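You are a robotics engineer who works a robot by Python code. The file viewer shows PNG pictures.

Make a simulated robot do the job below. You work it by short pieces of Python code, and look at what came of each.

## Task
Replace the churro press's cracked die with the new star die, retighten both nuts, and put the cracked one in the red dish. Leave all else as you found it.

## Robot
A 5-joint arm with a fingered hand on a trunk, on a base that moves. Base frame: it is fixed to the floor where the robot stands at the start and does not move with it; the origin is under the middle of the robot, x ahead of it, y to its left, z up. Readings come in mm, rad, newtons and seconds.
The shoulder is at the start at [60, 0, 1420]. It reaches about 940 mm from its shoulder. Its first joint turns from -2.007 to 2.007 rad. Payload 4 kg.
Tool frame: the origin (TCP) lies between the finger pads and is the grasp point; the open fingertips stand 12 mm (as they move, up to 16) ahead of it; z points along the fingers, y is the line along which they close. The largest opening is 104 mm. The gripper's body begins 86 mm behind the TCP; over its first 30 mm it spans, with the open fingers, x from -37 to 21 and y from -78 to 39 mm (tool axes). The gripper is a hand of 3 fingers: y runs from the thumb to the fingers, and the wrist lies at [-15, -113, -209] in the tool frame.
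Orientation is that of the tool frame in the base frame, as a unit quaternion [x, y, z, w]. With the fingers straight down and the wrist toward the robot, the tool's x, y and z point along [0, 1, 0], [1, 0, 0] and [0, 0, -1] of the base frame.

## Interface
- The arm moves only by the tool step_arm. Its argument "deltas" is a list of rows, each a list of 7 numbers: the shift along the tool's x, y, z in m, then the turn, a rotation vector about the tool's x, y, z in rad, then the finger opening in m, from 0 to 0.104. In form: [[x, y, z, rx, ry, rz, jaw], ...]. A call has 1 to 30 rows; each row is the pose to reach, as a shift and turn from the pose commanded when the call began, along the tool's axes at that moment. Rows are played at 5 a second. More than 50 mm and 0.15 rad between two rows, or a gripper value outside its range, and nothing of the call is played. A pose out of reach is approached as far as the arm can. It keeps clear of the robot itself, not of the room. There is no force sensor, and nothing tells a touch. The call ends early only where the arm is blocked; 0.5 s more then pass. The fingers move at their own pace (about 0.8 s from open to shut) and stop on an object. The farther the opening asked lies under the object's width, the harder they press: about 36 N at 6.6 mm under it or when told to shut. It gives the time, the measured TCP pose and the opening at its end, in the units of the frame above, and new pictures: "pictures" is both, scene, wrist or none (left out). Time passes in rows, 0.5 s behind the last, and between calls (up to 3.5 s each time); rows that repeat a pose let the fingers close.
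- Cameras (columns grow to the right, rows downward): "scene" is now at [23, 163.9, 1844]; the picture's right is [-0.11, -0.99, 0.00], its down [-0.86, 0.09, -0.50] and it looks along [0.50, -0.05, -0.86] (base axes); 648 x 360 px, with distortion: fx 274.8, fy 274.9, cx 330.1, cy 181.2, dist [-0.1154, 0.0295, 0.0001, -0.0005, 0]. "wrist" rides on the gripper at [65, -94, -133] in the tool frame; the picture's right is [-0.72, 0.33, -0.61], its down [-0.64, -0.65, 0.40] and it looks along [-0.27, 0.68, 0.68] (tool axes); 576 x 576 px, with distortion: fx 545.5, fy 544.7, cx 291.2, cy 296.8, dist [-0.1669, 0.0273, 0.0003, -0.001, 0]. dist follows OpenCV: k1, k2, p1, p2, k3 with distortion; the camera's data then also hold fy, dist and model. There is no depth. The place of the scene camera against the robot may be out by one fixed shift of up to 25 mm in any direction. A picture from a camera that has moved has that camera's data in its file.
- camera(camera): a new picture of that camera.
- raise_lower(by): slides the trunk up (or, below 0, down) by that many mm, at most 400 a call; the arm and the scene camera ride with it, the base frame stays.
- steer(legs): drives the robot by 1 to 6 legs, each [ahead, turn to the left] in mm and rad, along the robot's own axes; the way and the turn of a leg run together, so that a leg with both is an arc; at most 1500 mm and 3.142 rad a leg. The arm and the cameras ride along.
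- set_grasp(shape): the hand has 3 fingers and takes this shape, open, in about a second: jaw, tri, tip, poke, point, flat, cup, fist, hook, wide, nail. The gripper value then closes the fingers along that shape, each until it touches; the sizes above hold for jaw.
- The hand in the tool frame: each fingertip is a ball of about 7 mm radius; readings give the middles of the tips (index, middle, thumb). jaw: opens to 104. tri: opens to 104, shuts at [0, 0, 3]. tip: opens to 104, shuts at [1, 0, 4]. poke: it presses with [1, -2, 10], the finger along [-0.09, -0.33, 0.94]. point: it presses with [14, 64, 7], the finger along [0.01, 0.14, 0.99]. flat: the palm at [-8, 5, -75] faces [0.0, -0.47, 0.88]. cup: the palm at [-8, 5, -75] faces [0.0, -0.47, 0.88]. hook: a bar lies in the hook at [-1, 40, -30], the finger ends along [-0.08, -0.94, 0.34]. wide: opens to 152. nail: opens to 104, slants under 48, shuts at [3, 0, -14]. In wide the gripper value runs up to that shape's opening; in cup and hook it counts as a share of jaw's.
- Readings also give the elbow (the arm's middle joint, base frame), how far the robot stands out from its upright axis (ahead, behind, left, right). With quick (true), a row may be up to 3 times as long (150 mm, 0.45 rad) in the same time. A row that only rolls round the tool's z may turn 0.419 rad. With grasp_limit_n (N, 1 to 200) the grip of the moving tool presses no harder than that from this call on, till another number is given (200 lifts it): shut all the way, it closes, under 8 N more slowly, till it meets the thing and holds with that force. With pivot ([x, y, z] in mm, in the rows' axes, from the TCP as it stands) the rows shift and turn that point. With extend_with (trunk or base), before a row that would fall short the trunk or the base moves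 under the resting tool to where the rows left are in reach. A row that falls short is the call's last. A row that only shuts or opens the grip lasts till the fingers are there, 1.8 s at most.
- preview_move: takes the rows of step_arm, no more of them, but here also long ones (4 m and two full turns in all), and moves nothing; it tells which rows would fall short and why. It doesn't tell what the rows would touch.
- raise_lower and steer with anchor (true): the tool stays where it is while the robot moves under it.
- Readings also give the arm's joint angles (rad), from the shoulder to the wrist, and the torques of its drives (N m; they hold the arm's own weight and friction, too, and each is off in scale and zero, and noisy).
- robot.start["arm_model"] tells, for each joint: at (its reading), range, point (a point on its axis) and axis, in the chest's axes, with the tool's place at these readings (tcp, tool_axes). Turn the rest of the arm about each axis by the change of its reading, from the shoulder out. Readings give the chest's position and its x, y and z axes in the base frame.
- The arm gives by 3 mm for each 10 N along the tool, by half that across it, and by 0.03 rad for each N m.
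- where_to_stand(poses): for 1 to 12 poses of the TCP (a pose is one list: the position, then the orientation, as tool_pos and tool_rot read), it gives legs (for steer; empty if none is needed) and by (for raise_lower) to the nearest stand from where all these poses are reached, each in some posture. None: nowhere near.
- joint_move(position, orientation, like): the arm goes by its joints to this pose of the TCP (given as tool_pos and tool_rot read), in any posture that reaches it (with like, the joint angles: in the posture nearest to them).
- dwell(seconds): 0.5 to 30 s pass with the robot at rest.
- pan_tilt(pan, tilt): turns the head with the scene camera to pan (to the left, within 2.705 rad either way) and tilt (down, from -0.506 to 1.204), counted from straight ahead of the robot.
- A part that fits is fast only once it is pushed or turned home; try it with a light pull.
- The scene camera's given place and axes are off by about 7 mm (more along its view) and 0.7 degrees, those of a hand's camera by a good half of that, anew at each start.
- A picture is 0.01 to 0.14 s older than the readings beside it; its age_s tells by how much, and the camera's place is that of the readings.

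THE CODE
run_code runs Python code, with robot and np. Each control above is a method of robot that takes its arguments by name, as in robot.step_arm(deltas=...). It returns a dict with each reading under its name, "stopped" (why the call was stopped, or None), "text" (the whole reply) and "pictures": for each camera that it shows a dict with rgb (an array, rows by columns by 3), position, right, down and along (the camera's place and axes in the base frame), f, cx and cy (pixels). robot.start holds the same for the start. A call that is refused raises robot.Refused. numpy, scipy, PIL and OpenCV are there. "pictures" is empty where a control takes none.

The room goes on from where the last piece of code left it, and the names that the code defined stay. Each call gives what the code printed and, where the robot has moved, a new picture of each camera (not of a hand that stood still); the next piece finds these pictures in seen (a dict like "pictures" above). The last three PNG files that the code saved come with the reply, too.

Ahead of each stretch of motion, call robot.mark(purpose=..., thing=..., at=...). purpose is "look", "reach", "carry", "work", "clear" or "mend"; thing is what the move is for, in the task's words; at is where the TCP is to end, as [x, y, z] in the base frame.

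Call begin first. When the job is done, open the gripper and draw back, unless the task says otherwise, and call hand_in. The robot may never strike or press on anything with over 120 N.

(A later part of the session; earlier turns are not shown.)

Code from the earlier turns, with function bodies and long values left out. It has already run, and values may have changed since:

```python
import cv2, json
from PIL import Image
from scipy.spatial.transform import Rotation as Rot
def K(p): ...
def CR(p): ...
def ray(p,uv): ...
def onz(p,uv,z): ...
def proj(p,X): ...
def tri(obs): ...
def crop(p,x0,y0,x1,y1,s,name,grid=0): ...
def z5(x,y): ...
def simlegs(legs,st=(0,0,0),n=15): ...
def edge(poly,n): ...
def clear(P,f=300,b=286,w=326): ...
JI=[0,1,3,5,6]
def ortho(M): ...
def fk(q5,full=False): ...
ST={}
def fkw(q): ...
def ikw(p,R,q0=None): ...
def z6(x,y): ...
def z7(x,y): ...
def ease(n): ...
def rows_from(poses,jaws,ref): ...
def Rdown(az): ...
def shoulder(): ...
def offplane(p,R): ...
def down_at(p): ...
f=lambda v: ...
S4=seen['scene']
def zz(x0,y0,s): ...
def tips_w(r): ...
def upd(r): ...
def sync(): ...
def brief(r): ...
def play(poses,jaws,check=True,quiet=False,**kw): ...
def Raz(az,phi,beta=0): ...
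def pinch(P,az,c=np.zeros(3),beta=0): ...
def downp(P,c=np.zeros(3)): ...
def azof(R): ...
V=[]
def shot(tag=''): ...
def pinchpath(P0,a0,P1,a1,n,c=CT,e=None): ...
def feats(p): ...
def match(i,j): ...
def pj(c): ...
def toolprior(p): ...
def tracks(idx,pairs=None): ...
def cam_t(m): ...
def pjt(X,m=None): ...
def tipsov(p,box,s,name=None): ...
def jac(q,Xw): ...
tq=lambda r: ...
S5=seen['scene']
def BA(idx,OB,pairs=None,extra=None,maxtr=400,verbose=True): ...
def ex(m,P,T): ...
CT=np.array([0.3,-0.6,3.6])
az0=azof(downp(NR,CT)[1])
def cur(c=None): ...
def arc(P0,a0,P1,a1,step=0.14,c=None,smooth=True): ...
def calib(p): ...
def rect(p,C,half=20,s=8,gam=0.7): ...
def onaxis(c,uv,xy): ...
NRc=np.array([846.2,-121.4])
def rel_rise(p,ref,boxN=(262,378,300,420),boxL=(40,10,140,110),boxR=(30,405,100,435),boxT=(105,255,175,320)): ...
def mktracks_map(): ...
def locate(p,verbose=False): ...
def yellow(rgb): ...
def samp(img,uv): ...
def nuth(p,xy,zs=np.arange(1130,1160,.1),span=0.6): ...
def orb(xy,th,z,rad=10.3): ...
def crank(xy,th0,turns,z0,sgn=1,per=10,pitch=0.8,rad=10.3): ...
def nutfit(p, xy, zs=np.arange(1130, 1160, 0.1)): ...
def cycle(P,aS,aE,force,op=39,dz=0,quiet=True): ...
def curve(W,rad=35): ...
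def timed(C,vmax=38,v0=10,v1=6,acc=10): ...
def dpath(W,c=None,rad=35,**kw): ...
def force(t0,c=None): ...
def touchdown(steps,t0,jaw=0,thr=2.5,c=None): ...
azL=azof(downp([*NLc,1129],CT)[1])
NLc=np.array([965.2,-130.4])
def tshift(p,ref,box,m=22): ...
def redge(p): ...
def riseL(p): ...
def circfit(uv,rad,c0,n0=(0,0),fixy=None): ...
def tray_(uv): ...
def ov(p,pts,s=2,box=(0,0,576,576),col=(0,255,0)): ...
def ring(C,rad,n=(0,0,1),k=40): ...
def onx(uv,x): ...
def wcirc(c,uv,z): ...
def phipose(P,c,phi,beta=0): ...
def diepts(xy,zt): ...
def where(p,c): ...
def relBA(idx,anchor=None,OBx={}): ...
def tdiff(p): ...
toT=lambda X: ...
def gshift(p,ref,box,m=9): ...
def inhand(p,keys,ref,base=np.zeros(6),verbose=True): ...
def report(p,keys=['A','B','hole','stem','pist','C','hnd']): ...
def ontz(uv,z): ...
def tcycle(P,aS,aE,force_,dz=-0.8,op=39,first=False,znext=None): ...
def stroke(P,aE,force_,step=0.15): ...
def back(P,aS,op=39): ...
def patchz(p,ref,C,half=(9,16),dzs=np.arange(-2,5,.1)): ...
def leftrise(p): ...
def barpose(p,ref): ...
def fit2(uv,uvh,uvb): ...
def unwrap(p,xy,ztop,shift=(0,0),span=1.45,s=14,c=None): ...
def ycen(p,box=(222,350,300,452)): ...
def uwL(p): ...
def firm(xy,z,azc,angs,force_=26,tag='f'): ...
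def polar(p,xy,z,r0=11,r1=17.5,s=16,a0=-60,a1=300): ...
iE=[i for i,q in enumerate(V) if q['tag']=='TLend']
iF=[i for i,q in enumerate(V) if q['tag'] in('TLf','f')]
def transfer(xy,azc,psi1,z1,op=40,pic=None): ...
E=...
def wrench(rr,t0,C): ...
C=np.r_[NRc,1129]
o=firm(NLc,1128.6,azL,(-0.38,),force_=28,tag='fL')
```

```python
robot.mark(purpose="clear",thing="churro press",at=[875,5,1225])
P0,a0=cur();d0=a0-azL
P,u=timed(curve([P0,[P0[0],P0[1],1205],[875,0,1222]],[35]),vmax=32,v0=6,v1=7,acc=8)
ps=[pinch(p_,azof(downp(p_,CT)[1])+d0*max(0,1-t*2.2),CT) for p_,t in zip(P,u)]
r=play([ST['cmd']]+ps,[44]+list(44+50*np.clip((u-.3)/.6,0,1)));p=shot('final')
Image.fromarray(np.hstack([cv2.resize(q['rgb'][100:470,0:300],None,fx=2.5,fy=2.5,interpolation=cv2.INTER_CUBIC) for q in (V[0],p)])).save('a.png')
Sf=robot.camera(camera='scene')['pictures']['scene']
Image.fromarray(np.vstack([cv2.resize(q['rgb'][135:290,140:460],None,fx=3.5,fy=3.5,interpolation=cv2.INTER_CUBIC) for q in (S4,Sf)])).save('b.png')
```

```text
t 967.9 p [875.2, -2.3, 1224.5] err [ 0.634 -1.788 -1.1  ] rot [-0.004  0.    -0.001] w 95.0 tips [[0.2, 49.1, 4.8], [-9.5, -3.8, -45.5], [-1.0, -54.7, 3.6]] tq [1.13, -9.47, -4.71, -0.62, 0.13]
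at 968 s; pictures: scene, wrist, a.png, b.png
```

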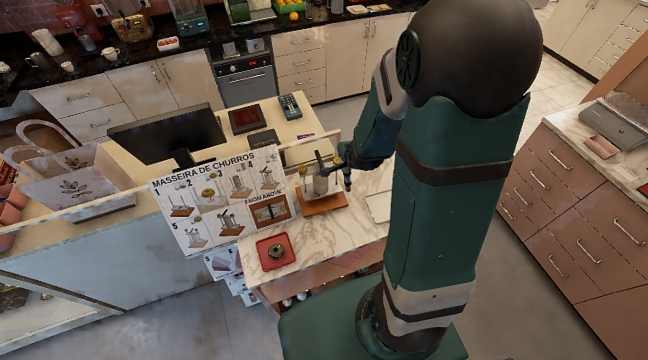

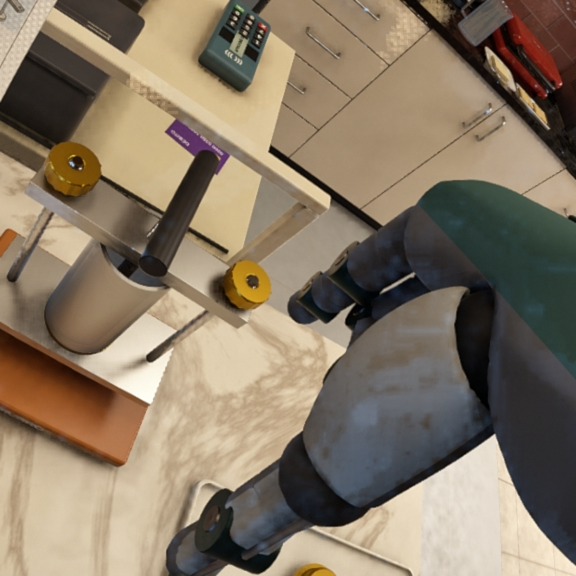

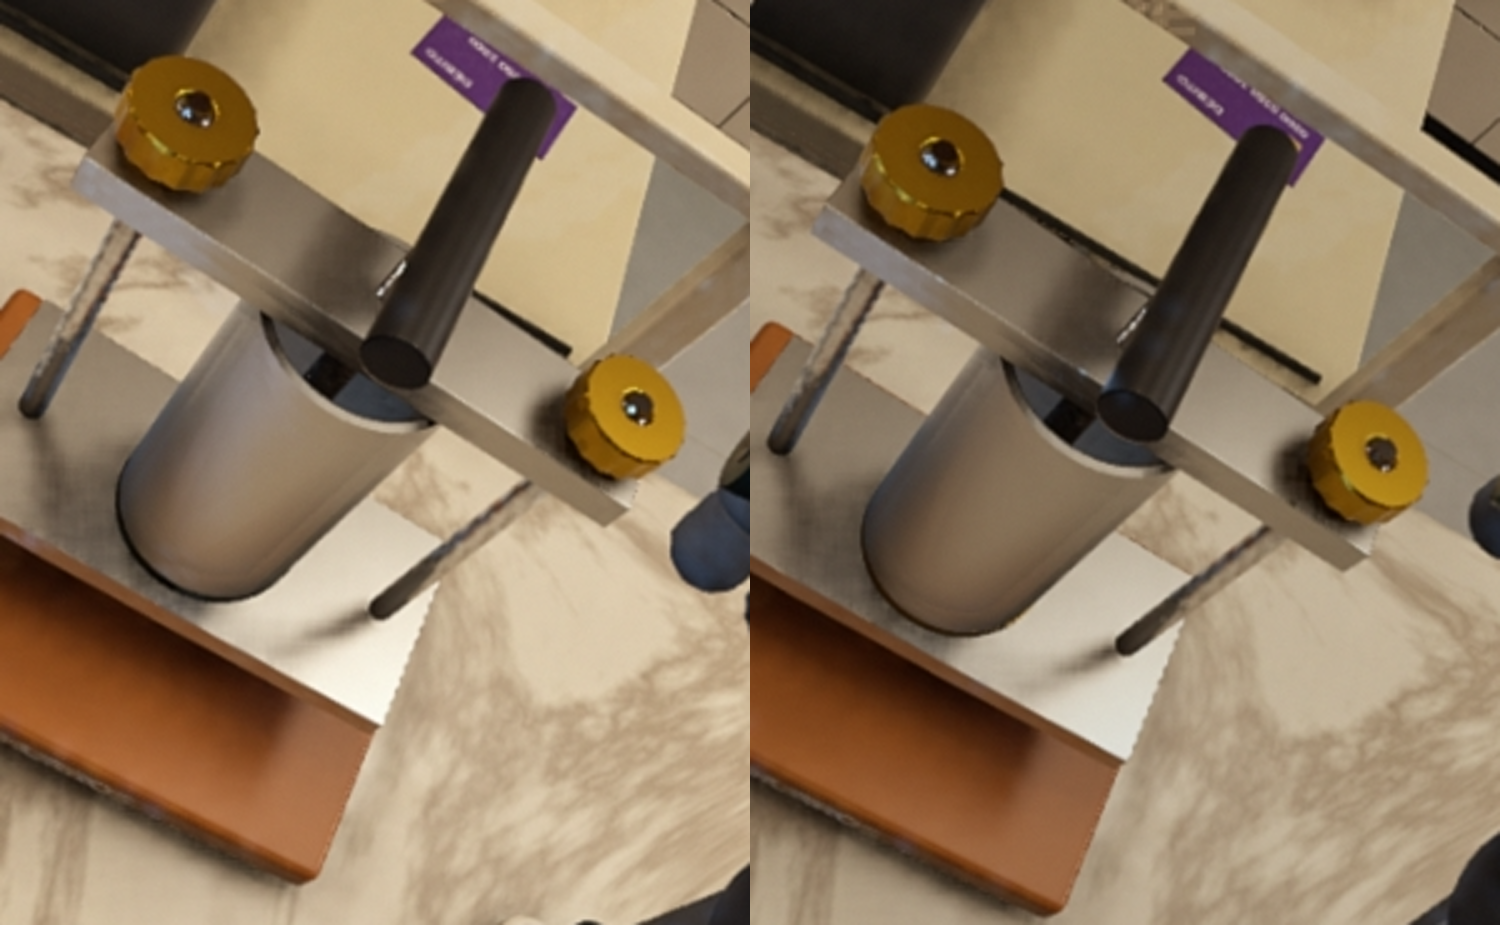

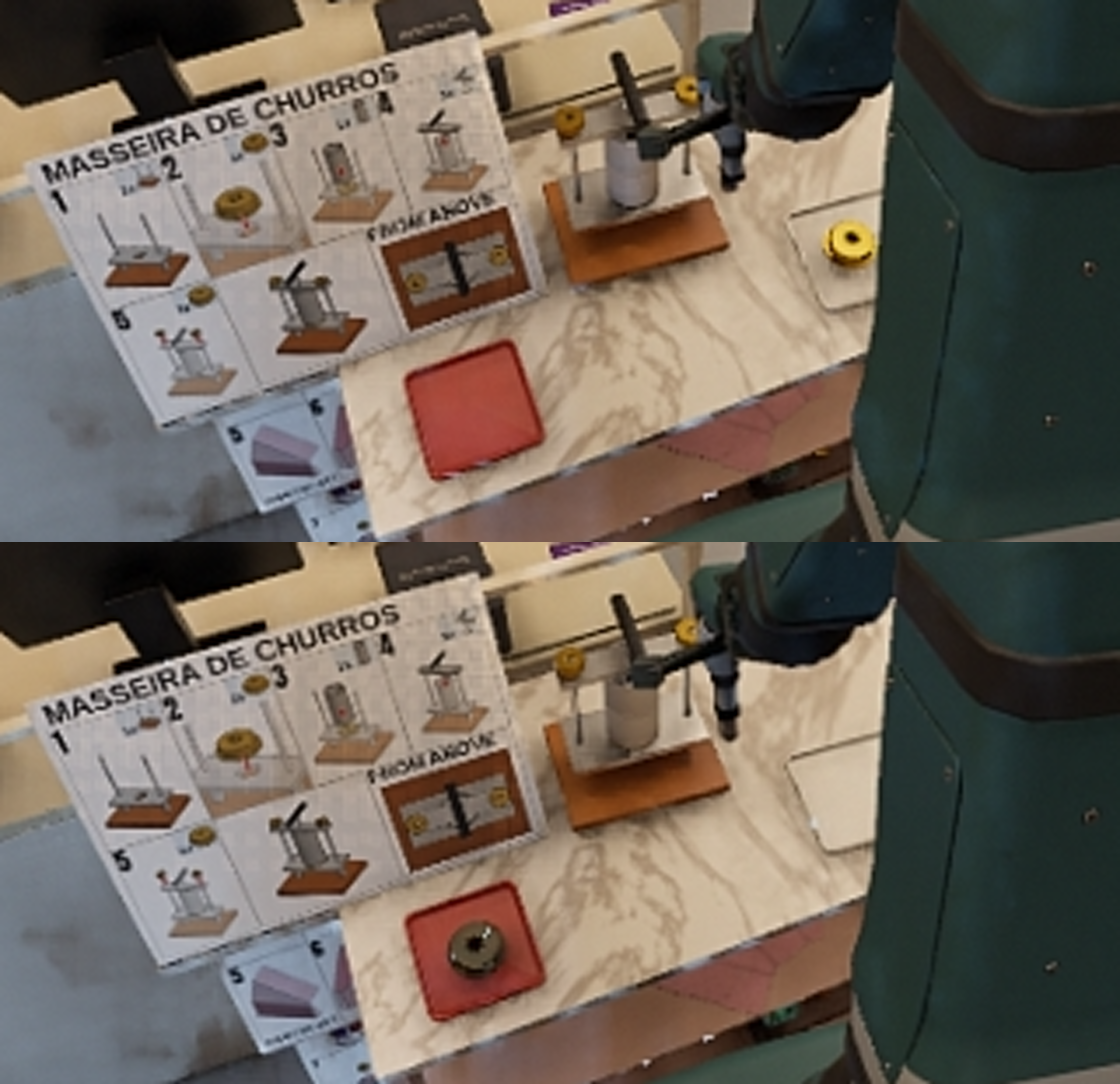

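Request:
hand_in()

```text
Handed in.
```

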